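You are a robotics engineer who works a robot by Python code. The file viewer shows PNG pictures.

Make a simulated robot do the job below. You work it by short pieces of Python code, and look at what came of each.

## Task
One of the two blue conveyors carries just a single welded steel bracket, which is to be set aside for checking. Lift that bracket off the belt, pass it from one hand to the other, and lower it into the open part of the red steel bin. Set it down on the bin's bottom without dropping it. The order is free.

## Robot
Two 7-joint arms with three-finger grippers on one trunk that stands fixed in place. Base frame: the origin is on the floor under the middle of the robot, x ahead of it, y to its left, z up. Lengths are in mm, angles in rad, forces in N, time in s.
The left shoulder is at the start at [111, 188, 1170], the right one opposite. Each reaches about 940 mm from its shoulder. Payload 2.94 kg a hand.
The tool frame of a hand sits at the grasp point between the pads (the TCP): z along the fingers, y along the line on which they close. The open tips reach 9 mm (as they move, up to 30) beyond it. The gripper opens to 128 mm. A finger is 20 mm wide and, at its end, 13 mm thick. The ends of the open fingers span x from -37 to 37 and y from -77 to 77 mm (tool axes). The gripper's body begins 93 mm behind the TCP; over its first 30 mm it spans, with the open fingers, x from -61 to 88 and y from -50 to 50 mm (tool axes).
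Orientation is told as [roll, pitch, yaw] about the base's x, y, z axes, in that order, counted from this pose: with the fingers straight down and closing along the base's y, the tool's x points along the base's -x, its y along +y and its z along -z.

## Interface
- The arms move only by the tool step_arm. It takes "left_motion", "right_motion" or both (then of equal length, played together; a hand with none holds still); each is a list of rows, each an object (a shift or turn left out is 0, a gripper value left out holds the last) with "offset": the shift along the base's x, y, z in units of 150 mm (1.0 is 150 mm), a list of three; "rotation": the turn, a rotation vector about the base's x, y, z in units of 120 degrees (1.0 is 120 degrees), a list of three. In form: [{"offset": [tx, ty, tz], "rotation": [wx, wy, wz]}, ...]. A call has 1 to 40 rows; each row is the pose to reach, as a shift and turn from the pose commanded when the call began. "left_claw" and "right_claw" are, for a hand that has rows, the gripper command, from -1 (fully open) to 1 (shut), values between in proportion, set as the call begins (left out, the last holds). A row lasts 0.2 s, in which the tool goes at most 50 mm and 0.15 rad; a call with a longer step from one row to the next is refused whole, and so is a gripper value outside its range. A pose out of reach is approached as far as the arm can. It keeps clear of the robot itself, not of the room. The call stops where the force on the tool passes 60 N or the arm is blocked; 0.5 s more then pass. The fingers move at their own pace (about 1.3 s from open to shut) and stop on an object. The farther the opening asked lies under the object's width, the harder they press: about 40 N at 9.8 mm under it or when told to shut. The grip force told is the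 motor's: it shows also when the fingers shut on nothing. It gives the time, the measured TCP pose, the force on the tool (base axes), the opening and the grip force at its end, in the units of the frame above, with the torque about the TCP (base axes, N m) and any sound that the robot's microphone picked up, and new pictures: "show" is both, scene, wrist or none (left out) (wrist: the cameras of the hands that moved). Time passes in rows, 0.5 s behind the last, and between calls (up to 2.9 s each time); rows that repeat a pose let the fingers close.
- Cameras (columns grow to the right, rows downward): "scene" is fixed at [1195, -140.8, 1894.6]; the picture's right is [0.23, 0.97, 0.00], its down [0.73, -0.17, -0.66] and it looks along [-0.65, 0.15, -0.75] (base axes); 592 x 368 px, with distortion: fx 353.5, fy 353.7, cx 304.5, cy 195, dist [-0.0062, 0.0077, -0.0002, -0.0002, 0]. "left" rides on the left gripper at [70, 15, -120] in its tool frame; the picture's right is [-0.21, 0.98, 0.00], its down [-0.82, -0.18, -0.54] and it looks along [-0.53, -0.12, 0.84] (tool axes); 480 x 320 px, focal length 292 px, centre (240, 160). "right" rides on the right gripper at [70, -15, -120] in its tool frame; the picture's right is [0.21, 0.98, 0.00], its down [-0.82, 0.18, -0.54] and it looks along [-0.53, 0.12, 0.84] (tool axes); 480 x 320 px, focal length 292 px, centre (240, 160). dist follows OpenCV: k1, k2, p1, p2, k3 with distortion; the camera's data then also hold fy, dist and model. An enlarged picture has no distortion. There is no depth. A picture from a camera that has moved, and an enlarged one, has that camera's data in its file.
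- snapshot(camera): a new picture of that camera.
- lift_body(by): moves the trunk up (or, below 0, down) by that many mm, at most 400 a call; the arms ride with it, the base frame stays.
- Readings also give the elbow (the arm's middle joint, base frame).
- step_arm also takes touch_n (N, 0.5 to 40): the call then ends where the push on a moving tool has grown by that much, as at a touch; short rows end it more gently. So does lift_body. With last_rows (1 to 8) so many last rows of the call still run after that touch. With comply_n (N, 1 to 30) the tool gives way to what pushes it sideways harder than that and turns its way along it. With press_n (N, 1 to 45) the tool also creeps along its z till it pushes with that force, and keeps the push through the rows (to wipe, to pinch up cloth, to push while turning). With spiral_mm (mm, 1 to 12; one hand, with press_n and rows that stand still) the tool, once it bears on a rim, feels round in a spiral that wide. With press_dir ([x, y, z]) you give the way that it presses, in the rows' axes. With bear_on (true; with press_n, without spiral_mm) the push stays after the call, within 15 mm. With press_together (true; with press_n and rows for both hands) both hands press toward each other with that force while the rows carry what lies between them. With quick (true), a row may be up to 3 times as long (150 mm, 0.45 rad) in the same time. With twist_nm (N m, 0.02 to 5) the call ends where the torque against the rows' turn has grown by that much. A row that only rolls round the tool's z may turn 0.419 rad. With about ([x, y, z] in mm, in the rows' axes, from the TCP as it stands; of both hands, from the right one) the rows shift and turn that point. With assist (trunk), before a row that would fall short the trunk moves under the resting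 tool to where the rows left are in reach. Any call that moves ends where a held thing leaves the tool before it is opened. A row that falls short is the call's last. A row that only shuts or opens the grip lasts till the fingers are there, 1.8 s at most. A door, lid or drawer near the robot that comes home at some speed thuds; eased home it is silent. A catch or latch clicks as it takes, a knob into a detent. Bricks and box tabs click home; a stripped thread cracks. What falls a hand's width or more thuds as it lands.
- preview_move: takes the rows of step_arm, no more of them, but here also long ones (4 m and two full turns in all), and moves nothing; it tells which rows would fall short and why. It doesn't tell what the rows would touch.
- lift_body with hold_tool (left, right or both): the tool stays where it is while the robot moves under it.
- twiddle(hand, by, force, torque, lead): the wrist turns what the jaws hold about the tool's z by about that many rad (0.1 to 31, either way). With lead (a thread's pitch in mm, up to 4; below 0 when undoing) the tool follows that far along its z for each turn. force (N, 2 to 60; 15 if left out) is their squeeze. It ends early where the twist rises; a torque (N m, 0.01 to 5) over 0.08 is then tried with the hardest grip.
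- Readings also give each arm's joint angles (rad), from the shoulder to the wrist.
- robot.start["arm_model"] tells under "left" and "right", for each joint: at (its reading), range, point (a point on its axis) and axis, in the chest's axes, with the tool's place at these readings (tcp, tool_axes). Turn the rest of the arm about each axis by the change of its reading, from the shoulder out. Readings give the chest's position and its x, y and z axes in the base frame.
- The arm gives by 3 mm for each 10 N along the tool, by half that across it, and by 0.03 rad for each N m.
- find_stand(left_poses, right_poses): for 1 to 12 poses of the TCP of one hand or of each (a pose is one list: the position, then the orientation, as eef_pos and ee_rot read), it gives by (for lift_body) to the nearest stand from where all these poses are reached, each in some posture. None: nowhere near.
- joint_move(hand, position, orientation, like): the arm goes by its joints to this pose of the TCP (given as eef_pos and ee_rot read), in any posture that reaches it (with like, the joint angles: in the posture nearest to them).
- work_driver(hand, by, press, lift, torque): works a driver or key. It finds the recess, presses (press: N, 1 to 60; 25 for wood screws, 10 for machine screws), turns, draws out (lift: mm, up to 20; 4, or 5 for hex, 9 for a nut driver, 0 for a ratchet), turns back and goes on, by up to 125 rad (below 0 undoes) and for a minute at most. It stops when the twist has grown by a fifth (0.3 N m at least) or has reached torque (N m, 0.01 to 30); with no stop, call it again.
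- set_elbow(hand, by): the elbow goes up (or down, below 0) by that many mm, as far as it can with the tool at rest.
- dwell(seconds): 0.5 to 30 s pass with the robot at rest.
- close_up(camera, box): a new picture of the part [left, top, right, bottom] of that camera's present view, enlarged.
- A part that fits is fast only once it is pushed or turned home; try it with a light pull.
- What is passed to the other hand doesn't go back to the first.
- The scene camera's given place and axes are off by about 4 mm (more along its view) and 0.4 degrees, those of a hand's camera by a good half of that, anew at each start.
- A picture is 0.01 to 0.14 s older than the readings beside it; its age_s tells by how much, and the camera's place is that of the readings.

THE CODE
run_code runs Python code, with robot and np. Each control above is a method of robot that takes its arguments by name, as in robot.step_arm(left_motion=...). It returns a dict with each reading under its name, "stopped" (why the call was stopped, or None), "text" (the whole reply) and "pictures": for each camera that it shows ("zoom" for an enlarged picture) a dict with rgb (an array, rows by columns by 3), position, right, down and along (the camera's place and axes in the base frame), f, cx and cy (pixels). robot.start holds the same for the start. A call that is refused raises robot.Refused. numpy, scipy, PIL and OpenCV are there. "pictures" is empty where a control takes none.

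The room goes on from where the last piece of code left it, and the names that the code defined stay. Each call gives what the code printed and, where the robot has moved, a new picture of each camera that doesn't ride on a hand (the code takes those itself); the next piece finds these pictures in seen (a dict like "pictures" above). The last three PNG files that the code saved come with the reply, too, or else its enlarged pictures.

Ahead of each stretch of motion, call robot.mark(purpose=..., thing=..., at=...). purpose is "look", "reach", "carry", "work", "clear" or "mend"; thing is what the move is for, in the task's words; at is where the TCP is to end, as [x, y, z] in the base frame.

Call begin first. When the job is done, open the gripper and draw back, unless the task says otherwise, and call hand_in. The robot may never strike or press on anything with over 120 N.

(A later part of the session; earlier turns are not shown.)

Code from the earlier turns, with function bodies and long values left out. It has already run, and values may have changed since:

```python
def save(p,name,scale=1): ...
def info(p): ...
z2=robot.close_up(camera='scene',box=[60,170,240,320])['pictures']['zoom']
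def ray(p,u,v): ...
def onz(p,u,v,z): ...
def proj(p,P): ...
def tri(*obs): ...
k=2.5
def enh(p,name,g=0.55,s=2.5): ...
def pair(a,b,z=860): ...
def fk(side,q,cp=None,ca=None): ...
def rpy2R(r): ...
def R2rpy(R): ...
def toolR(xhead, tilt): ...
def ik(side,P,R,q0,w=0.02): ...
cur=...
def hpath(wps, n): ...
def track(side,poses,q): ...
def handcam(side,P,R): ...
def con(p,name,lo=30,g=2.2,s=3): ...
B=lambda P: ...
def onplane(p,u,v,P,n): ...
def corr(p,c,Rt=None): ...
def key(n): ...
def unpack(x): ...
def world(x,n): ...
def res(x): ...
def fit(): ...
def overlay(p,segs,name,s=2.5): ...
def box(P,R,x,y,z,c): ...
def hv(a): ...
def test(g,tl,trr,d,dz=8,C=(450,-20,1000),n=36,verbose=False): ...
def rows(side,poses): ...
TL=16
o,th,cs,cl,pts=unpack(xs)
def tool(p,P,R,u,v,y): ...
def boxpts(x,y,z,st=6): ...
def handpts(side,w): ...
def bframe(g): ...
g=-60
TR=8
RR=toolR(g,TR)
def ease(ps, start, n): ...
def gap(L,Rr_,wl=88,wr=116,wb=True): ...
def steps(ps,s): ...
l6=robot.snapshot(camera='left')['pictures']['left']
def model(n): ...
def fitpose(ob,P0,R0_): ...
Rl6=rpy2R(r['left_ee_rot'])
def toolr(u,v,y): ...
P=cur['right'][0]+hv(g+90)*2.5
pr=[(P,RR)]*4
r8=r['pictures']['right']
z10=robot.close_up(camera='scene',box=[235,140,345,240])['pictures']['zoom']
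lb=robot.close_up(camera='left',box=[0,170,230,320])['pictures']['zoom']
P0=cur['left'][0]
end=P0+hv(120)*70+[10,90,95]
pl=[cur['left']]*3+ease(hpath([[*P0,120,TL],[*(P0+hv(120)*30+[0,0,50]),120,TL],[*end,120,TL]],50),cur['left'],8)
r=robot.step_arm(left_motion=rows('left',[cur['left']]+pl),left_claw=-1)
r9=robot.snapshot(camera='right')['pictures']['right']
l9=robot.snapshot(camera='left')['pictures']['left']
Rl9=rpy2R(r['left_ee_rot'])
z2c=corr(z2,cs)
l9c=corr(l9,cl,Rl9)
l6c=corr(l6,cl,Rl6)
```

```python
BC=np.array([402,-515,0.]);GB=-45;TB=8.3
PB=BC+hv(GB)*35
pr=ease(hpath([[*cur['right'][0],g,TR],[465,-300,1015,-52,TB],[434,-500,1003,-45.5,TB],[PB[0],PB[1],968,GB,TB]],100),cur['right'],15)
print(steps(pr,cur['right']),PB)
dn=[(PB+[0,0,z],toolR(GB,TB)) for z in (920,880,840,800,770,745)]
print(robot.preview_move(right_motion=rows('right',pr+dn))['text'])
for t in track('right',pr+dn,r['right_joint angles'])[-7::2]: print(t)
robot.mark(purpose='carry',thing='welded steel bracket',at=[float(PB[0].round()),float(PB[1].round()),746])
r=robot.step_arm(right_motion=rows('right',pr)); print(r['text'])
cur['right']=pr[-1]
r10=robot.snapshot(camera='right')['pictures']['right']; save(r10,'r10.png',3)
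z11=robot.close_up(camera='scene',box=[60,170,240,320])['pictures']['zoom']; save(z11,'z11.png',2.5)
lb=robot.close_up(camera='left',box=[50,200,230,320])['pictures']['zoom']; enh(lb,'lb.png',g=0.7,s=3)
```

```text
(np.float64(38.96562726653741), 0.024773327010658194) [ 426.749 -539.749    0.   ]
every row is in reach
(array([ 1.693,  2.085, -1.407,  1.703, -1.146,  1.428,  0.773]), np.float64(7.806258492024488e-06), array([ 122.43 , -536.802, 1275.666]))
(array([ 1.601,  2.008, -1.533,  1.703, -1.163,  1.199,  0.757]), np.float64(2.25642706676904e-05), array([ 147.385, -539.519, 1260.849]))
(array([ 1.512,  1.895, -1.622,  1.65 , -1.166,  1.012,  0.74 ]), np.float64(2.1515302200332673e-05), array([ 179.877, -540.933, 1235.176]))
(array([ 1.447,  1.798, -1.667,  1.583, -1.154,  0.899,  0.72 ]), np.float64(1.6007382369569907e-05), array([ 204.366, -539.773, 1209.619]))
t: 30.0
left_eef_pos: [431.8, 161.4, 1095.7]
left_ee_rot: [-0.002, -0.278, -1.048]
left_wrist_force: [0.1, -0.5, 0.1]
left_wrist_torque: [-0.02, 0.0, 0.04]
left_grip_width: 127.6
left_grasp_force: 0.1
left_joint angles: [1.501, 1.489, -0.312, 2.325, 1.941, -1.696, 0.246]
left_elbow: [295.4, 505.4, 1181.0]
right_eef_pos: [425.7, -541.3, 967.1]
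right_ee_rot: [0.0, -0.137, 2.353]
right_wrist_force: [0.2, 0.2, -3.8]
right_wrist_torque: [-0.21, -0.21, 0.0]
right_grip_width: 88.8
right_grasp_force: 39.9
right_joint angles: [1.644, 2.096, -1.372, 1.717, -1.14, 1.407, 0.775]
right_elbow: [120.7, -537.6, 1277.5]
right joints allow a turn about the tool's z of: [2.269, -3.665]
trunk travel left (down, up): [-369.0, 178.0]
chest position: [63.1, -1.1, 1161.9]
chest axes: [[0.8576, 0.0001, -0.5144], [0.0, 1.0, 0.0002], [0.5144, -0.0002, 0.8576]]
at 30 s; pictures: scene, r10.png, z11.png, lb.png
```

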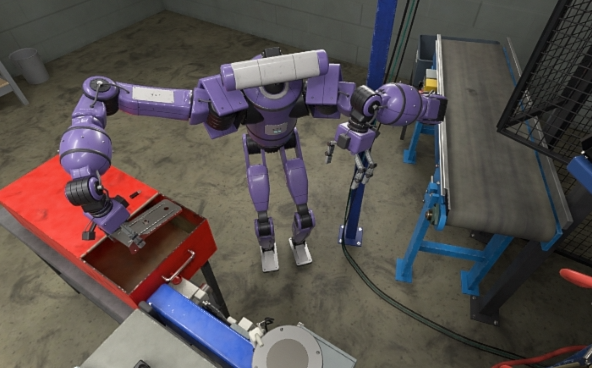

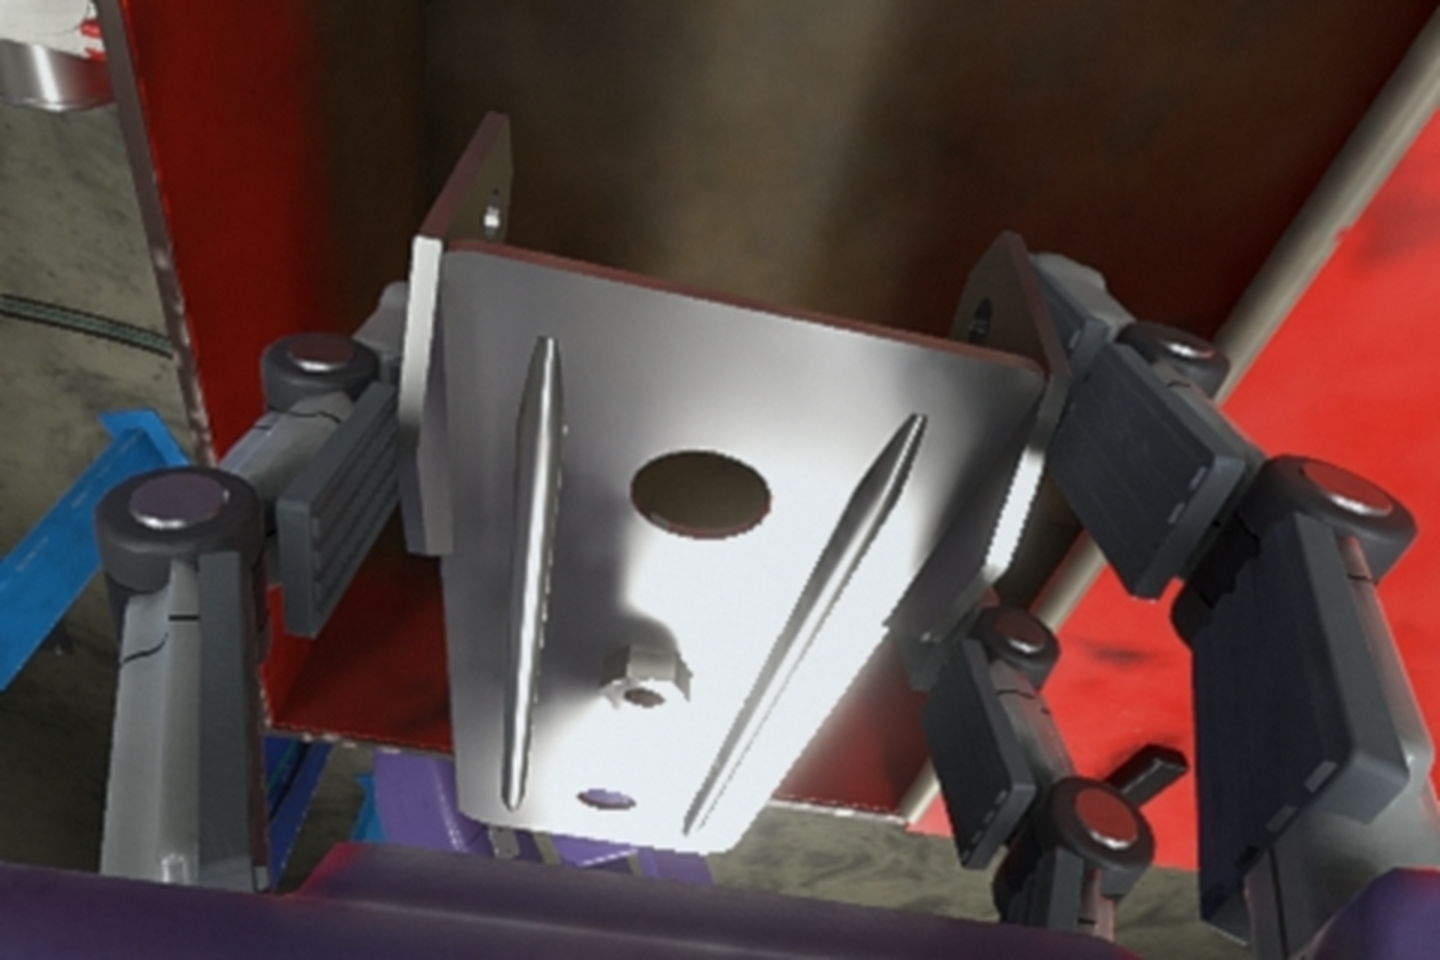

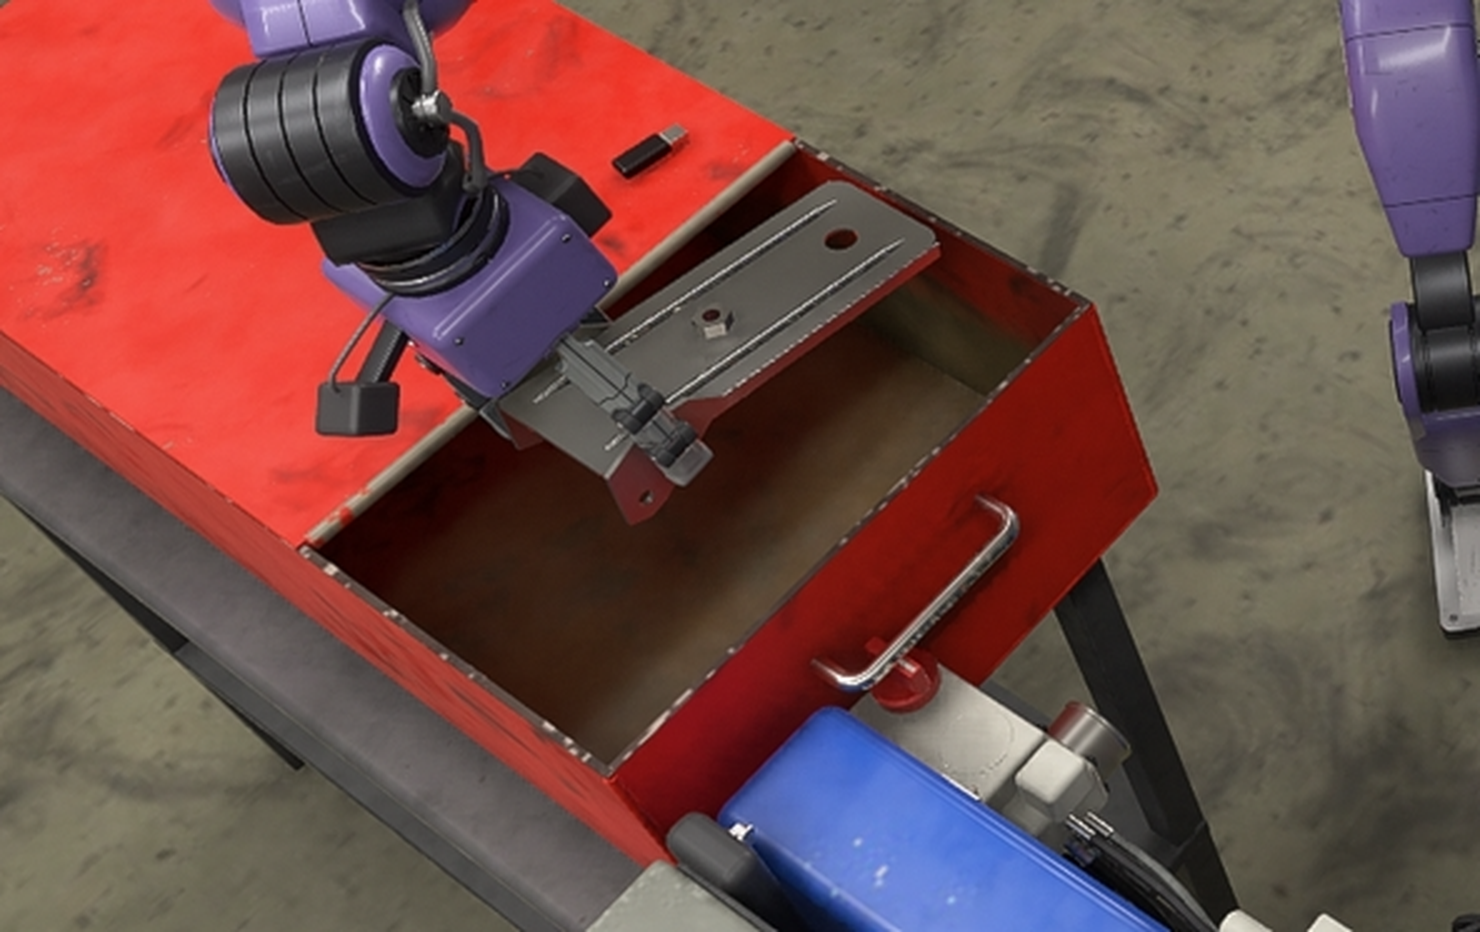

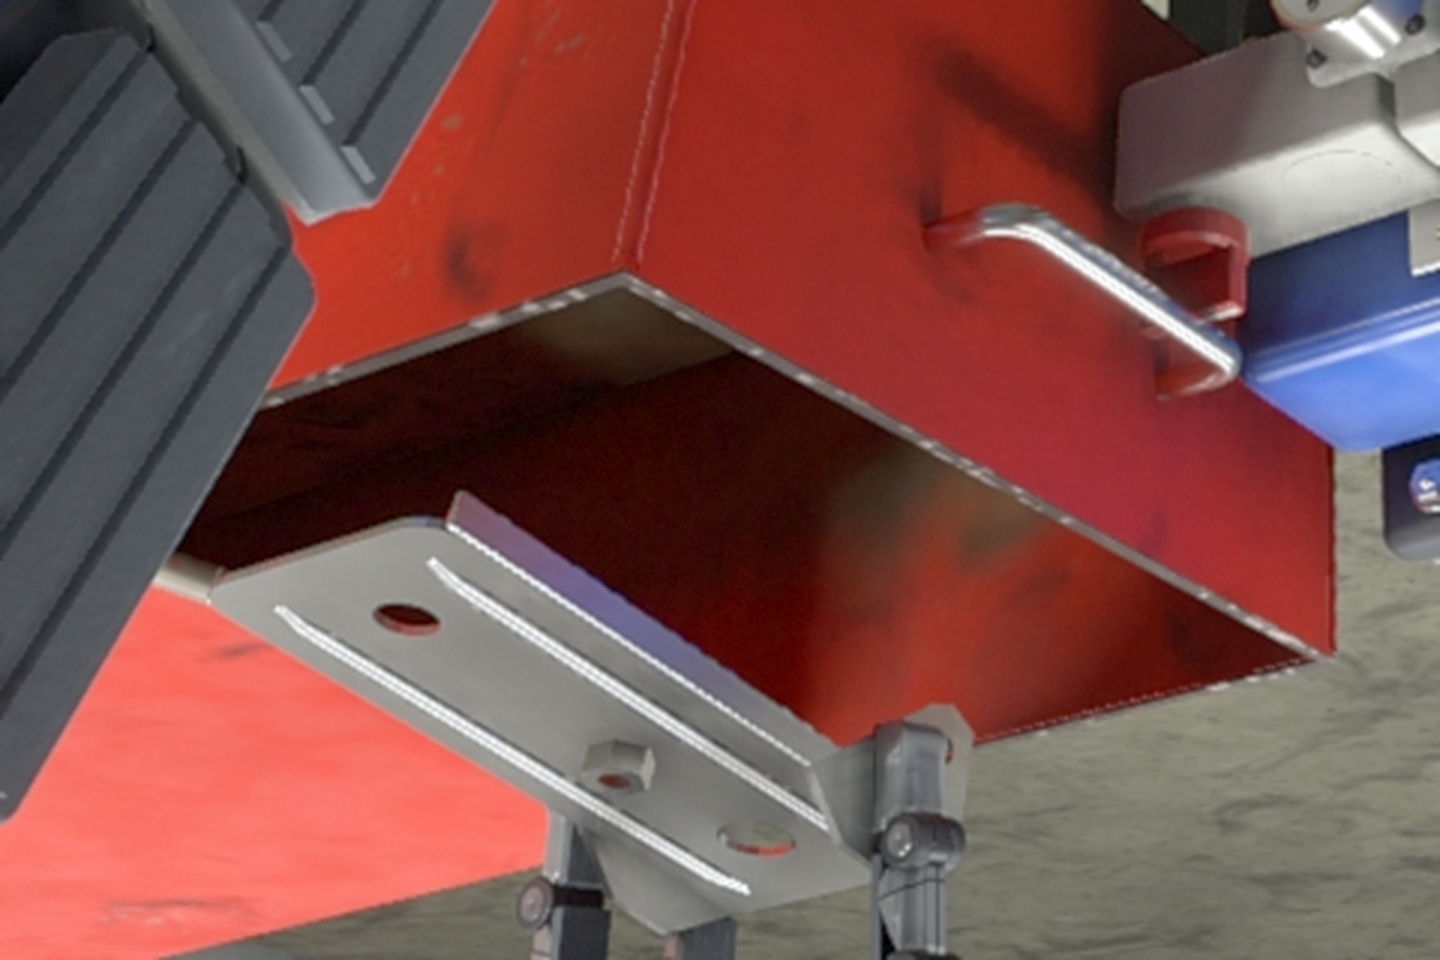

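```python
Pr10=np.array(r['right_eef_pos']);Rr10=rpy2R(r['right_ee_rot']);Rl10=rpy2R(r['left_ee_rot'])
Fb=bframe(GB);Q=lambda P:Fb.T@(P-[Pr10[0],Pr10[1],0])
S=corr(z11,cs);L=corr(lb,cl,Rl10)
for nm,a,b in [('near inner corner',(1080,305),(625,288)),('far inner corner',(608,765),(1305,655)),('tip top',(937,243),(450,526)),('tip bottom',(941,256),(460,491)),('ear bottom',(630,523),(952,704)),('nut',(711,315),(614,781)),('h1',(841,240),(407,619))]:
    Xx,e=tri((S,a[0]/k,a[1]/k),(L,b[0]/3,b[1]/3));print(nm,Q(Xx),e)
print('r10 rim',[Q(onz(r10,u/3,v/3,901)) for u,v in [(275,724),(898,815),(125,5),(1430,5),(1085,530)]])
print('r10+scene',Q(tri((S,1080/k,305/k),(r10,275/3,724/3))[0]))
print('cam outer',[Q(onplane(S,u/k,v/k,Pr10+Fb[:,1]*w,Fb[:,1])) for u,v,w in [(316,432,28),(318,385,2),(362,436,28)]])
print('floor',[Q(onplane(r10,u/3,v/3,onz(r10,125/3,5/3,901),Fb[:,1])) for u,v in [(425,20),(425,150)]],Q(onplane(S,980/k,392/k,onz(S,1080/k,305/k,901),Fb[:,0])))
```

```text
near inner corner [-200.912  109.997  903.062] [1.8, 1.8]
far inner corner [131.627 106.429 898.438] [1.8, 1.8]
tip top [-175.073   35.91   937.831] [1.6, 1.6]
tip bottom [-174.246   35.936  927.902] [2.2, 2.2]
ear bottom [ 39.238  27.642 924.674] [0.4, 0.4]
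nut [-62.51   -7.971 965.194] [1.4, 1.4]
h1 [-145.864   -7.621  943.298] [2.0, 2.0]
r10 rim [array([-209.122,  118.307,  901.   ]), array([-210.714, -113.509,  901.   ]), array([ 25.028, 118.852, 901.   ]), array([  75.603, -109.746,  901.   ]), array([ -55.222, -111.417,  901.   ])]
r10+scene [-198.194  114.725  907.152]
cam outer [array([ 123.014,   28.   , 1110.093]), array([ 106.103,    2.   , 1105.621]), array([ 110.204,   28.   , 1091.178])]
floor [array([-21.402, 118.852, 710.321]), array([-71.785, 118.852, 711.298])] [-200.762  -33.057  709.581]
at 30 s; pictures: none, as the robot has not moved
```

```python
PB2=PB-hv(GB)*6;TB2=7.5;RB=toolR(GB,TB2)
pr=ease(hpath([[*cur['right'][0],GB,TB],[PB2[0],PB2[1],890,GB,TB2],[PB2[0],PB2[1],765,GB,TB2]],100),cur['right'],11)
robot.mark(purpose='carry',thing='welded steel bracket',at=[float(PB2[0].round()),float(PB2[1].round()),747])
r=robot.step_arm(right_motion=rows('right',pr)); print(r['stopped'],r['right_eef_pos'],r['right_wrist_force'],r['right_wrist_torque'],r['right_elbow'])
cur['right']=pr[-1]
if r['stopped'] is None and np.linalg.norm(np.array(r['right_wrist_force'])-[0,0,-4.5])<3:
    pr=[(PB2+[0,0,z],RB) for z in np.r_[761,758,np.arange(756,735,-2)]]
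    r=robot.step_arm(right_motion=rows('right',pr),touch_n=5); print(r['text'])
r11=robot.snapshot(camera='right')['pictures']['right']; save(r11,'r11.png',3)
z11=robot.close_up(camera='scene',box=[60,170,240,320])['pictures']['zoom']; save(z11,'z11.png',2.5)
```

```text
None [421.7, -535.3, 763.5] [0.4, 0.1, -4.4] [-0.2, -0.2, 0.02] [190.3, -541.8, 1223.3]
t: 34.9
left_eef_pos: [431.8, 161.4, 1095.7]
left_ee_rot: [-0.002, -0.278, -1.048]
left_wrist_force: [1.0, -0.4, 0.5]
left_wrist_torque: [0.01, -0.01, 0.01]
left_grip_width: 127.6
left_grasp_force: 0.1
left_joint angles: [1.499, 1.489, -0.312, 2.325, 1.941, -1.696, 0.246]
left_elbow: [295.4, 505.4, 1181.0]
right_eef_pos: [420.7, -536.3, 745.8]
right_ee_rot: [-0.003, -0.142, 2.353]
right_wrist_force: [0.0, 0.0, -2.9]
right_wrist_torque: [-0.04, -0.07, 0.01]
right_grip_width: 88.8
right_grasp_force: 39.3
right_joint angles: [1.396, 1.819, -1.618, 1.621, -1.169, 0.887, 0.742]
right_elbow: [198.4, -543.4, 1213.7]
right joints allow a turn about the tool's z of: [2.094, -3.665]
trunk travel left (down, up): [-369.0, 178.0]
chest position: [63.1, -1.1, 1162.2]
chest axes: [[0.8577, 0.0001, -0.5141], [0.0, 1.0, 0.0002], [0.5141, -0.0001, 0.8577]]
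stopped in row 9 (right hand): the force on the tool changed by as much as was asked; the commanded pose now lies on the row's line, as far along as the tool got
at 35 s; pictures: scene, r11.png, z11.png
```

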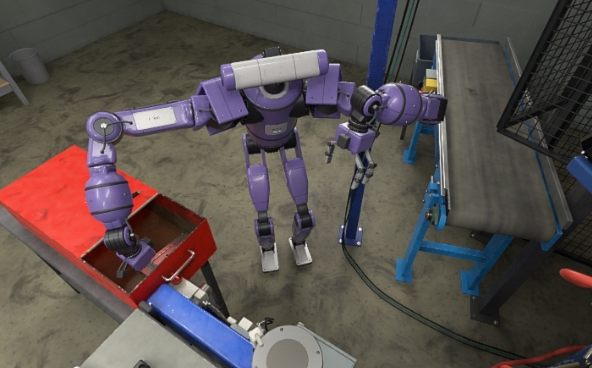

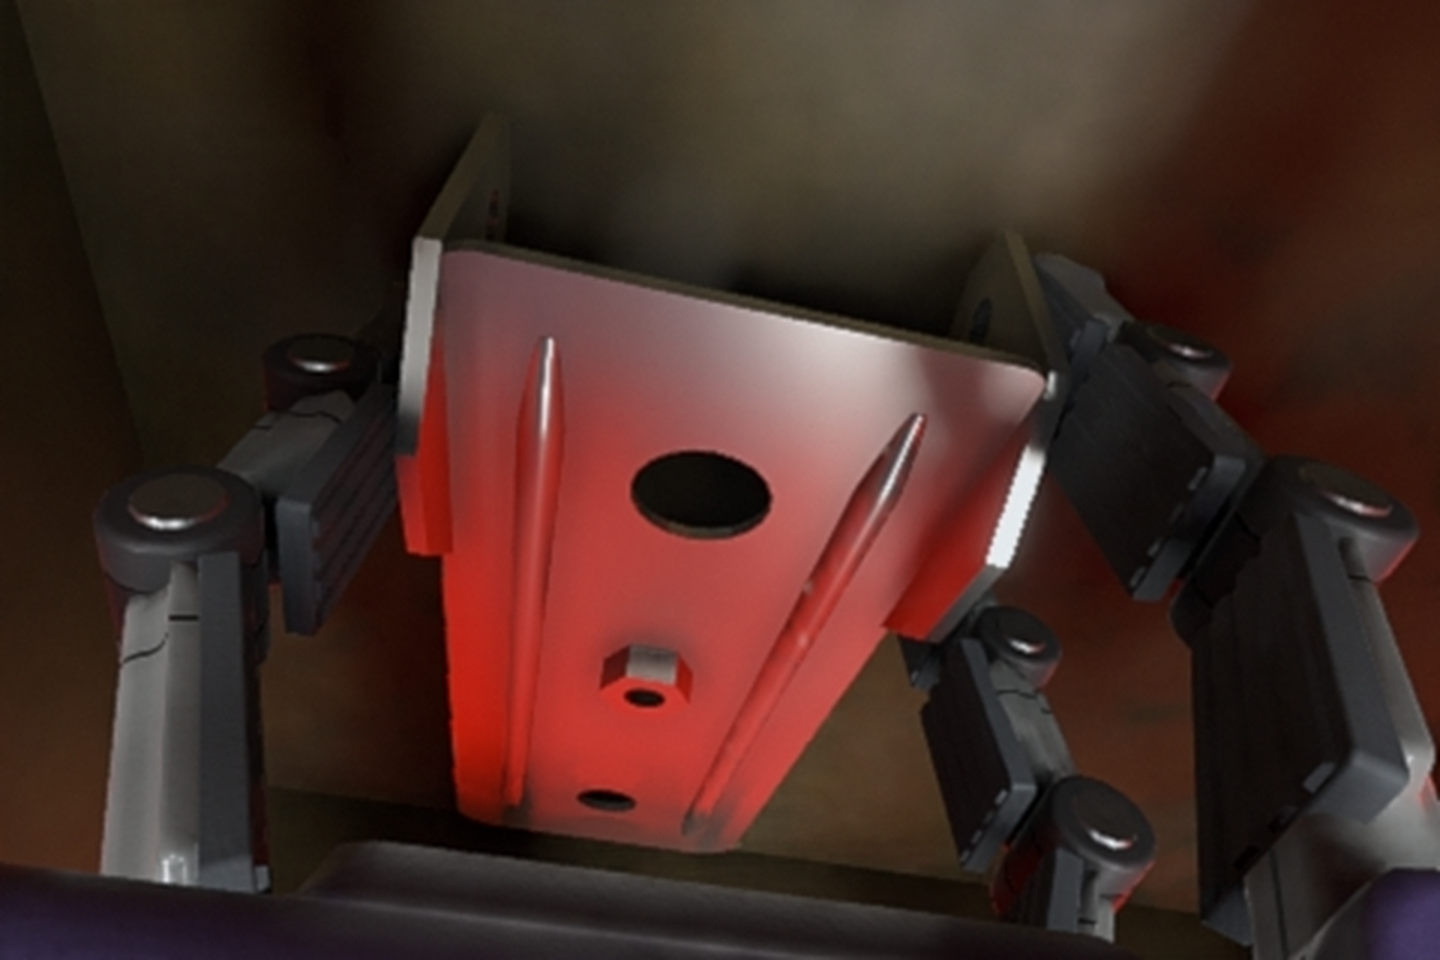

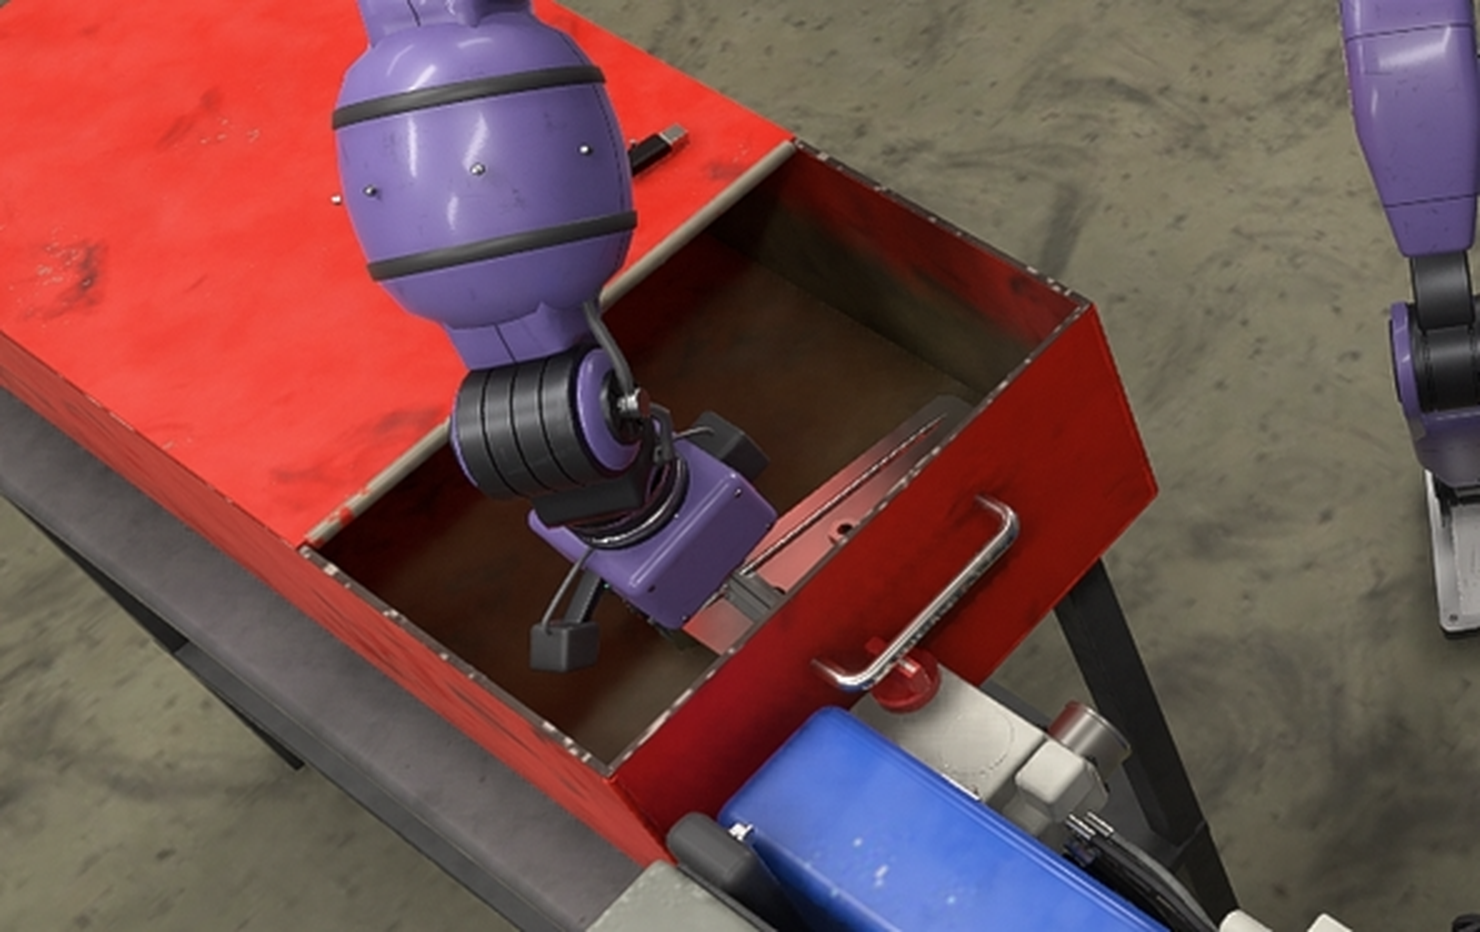

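```python
z0=r['right_eef_pos'][2]+1
cur['right']=(PB2+[0,0,z0],RB)
s_=(PB2+[0,0,z0-0.8],RB)
pr=[s_]*5+ease(hpath([[*s_[0],GB,TB2],[PB2[0],PB2[1],1000,GB,TB2]],50),s_,10)
print(steps(pr,cur['right']))
robot.mark(purpose='clear',thing='welded steel bracket',at=[float(v) for v in pr[-1][0].round()])
r=robot.step_arm(right_motion=rows('right',pr),right_claw=-1); print(r['text'])
cur['right']=pr[-1]
r12=robot.snapshot(camera='right')['pictures']['right']; save(r12,'r12.png',3)
z11=robot.close_up(camera='scene',box=[60,170,240,320])['pictures']['zoom']; save(z11,'z11.png',2.5)
```

```text
(np.float64(33.86666666666679), 9.568308770972265e-17)
t: 38.7
left_eef_pos: [431.6, 161.6, 1095.8]
left_ee_rot: [-0.002, -0.279, -1.048]
left_wrist_force: [0.4, 0.8, 0.5]
left_wrist_torque: [0.01, 0.0, 0.01]
left_grip_width: 127.6
left_grasp_force: 0.1
left_joint angles: [1.499, 1.489, -0.312, 2.325, 1.941, -1.696, 0.246]
left_elbow: [295.4, 505.4, 1181.0]
right_eef_pos: [420.6, -535.1, 1000.3]
right_ee_rot: [-0.002, -0.13, 2.357]
right_wrist_force: [0.2, 0.1, -0.6]
right_wrist_torque: [0.0, 0.03, -0.01]
right_grip_width: 127.7
right_grasp_force: 0.1
right_joint angles: [1.552, 2.136, -1.222, 1.733, -1.105, 1.461, 0.784]
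right_elbow: [110.8, -531.1, 1291.9]
right joints allow a turn about the tool's z of: [2.269, -1.047]
trunk travel left (down, up): [-369.0, 178.0]
chest position: [62.9, -0.9, 1162.2]
chest axes: [[0.8578, 0.0, -0.514], [0.0, 1.0, 0.0], [0.514, 0.0, 0.8578]]
at 39 s; pictures: scene, r12.png, z11.png
```

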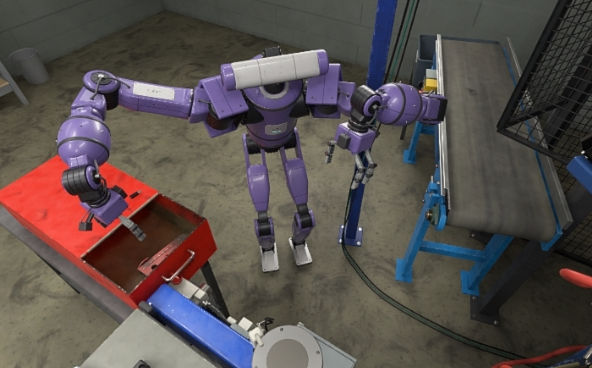

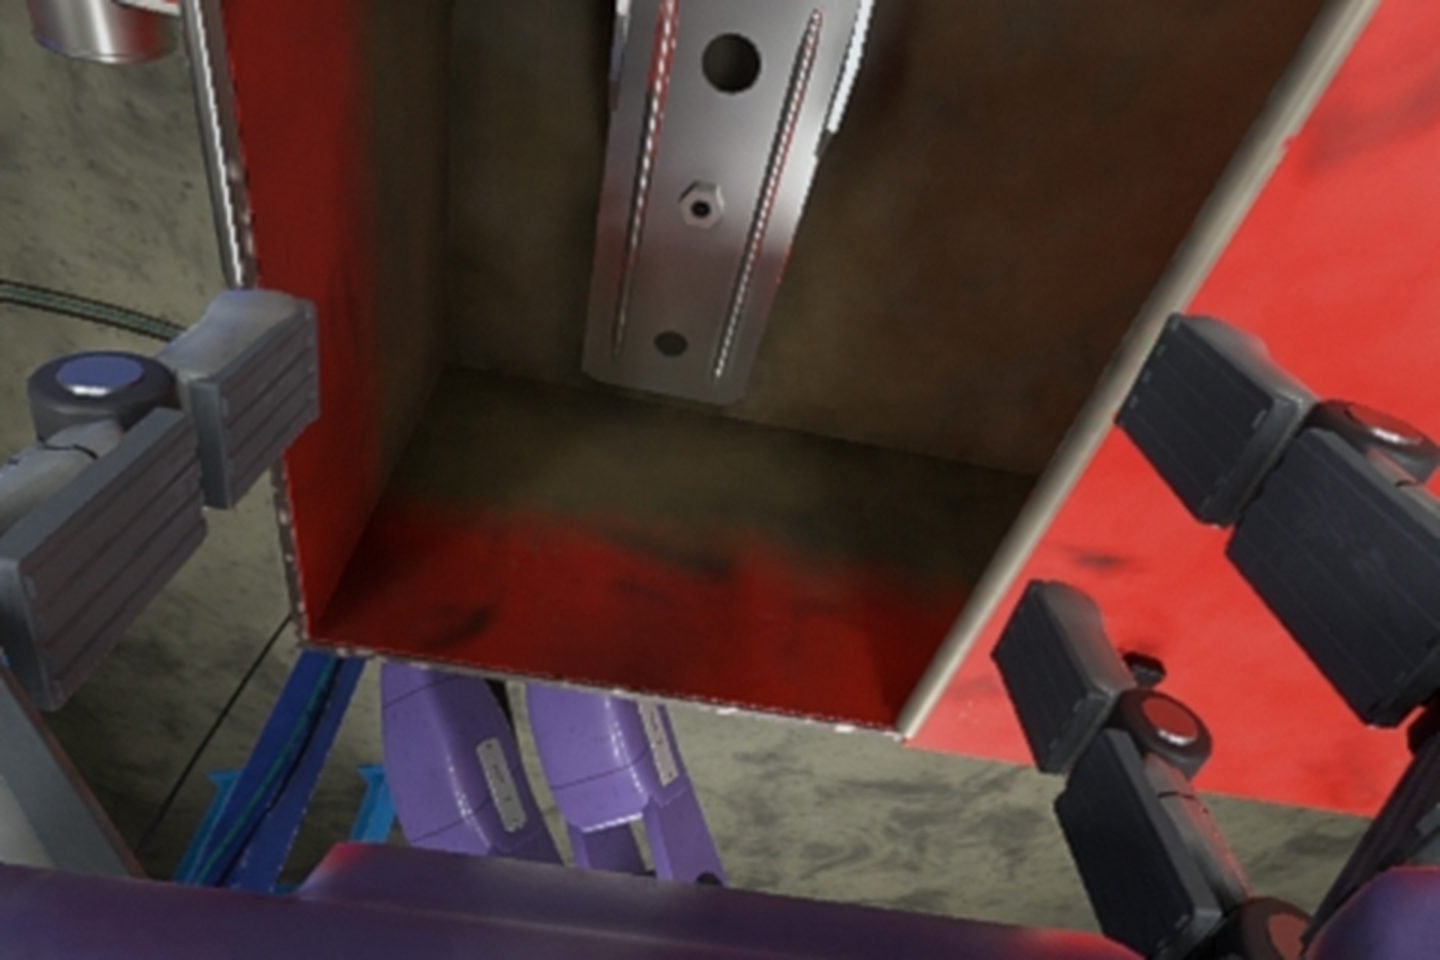

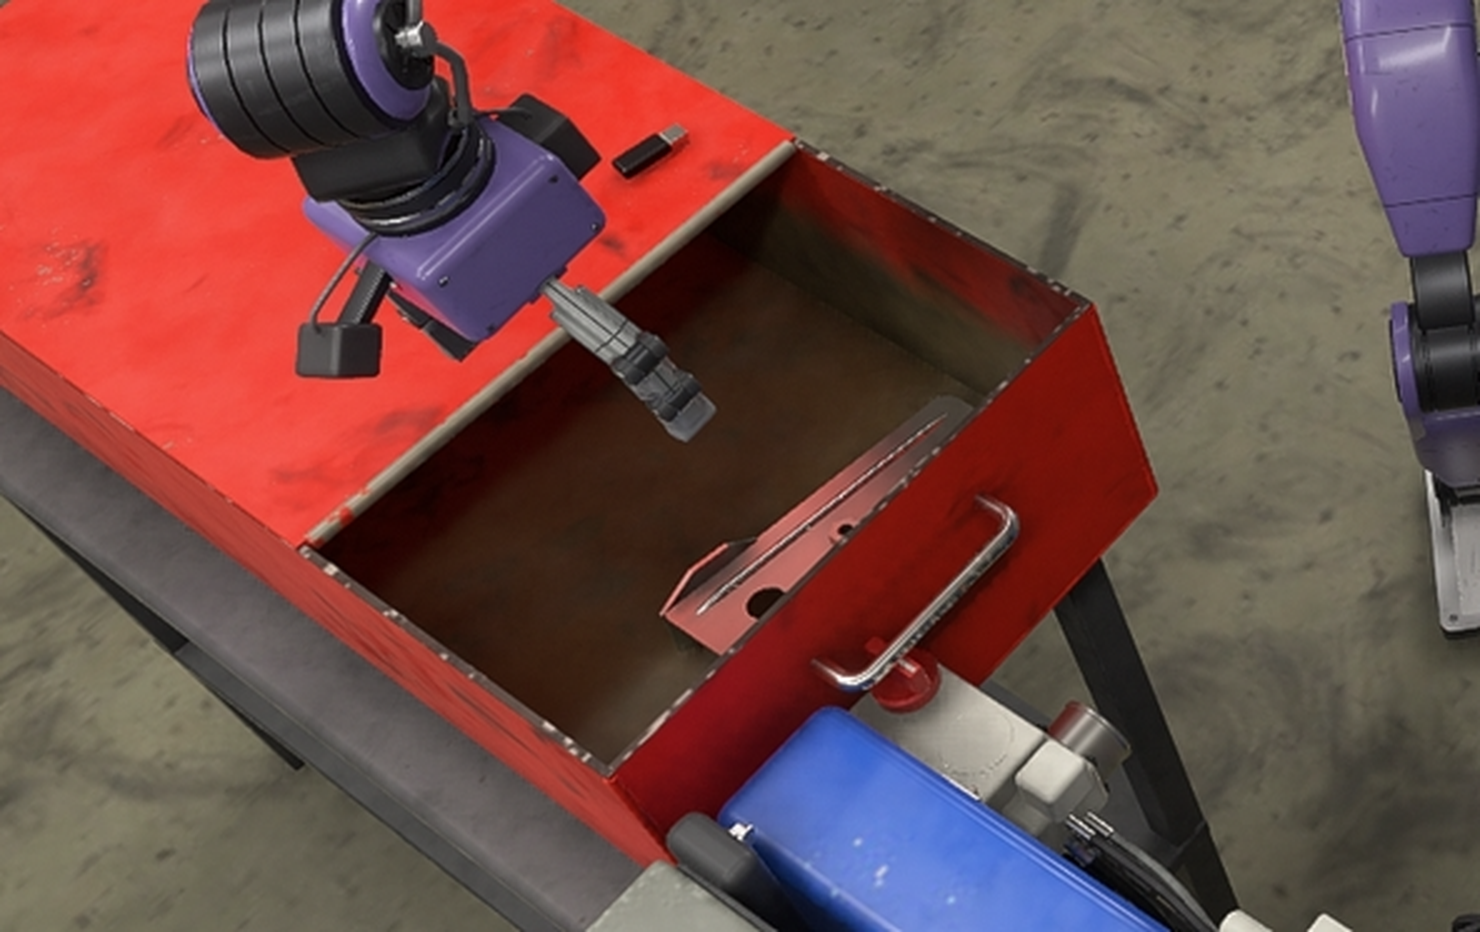

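Request:
hand_in()

```text
Handed in.
```

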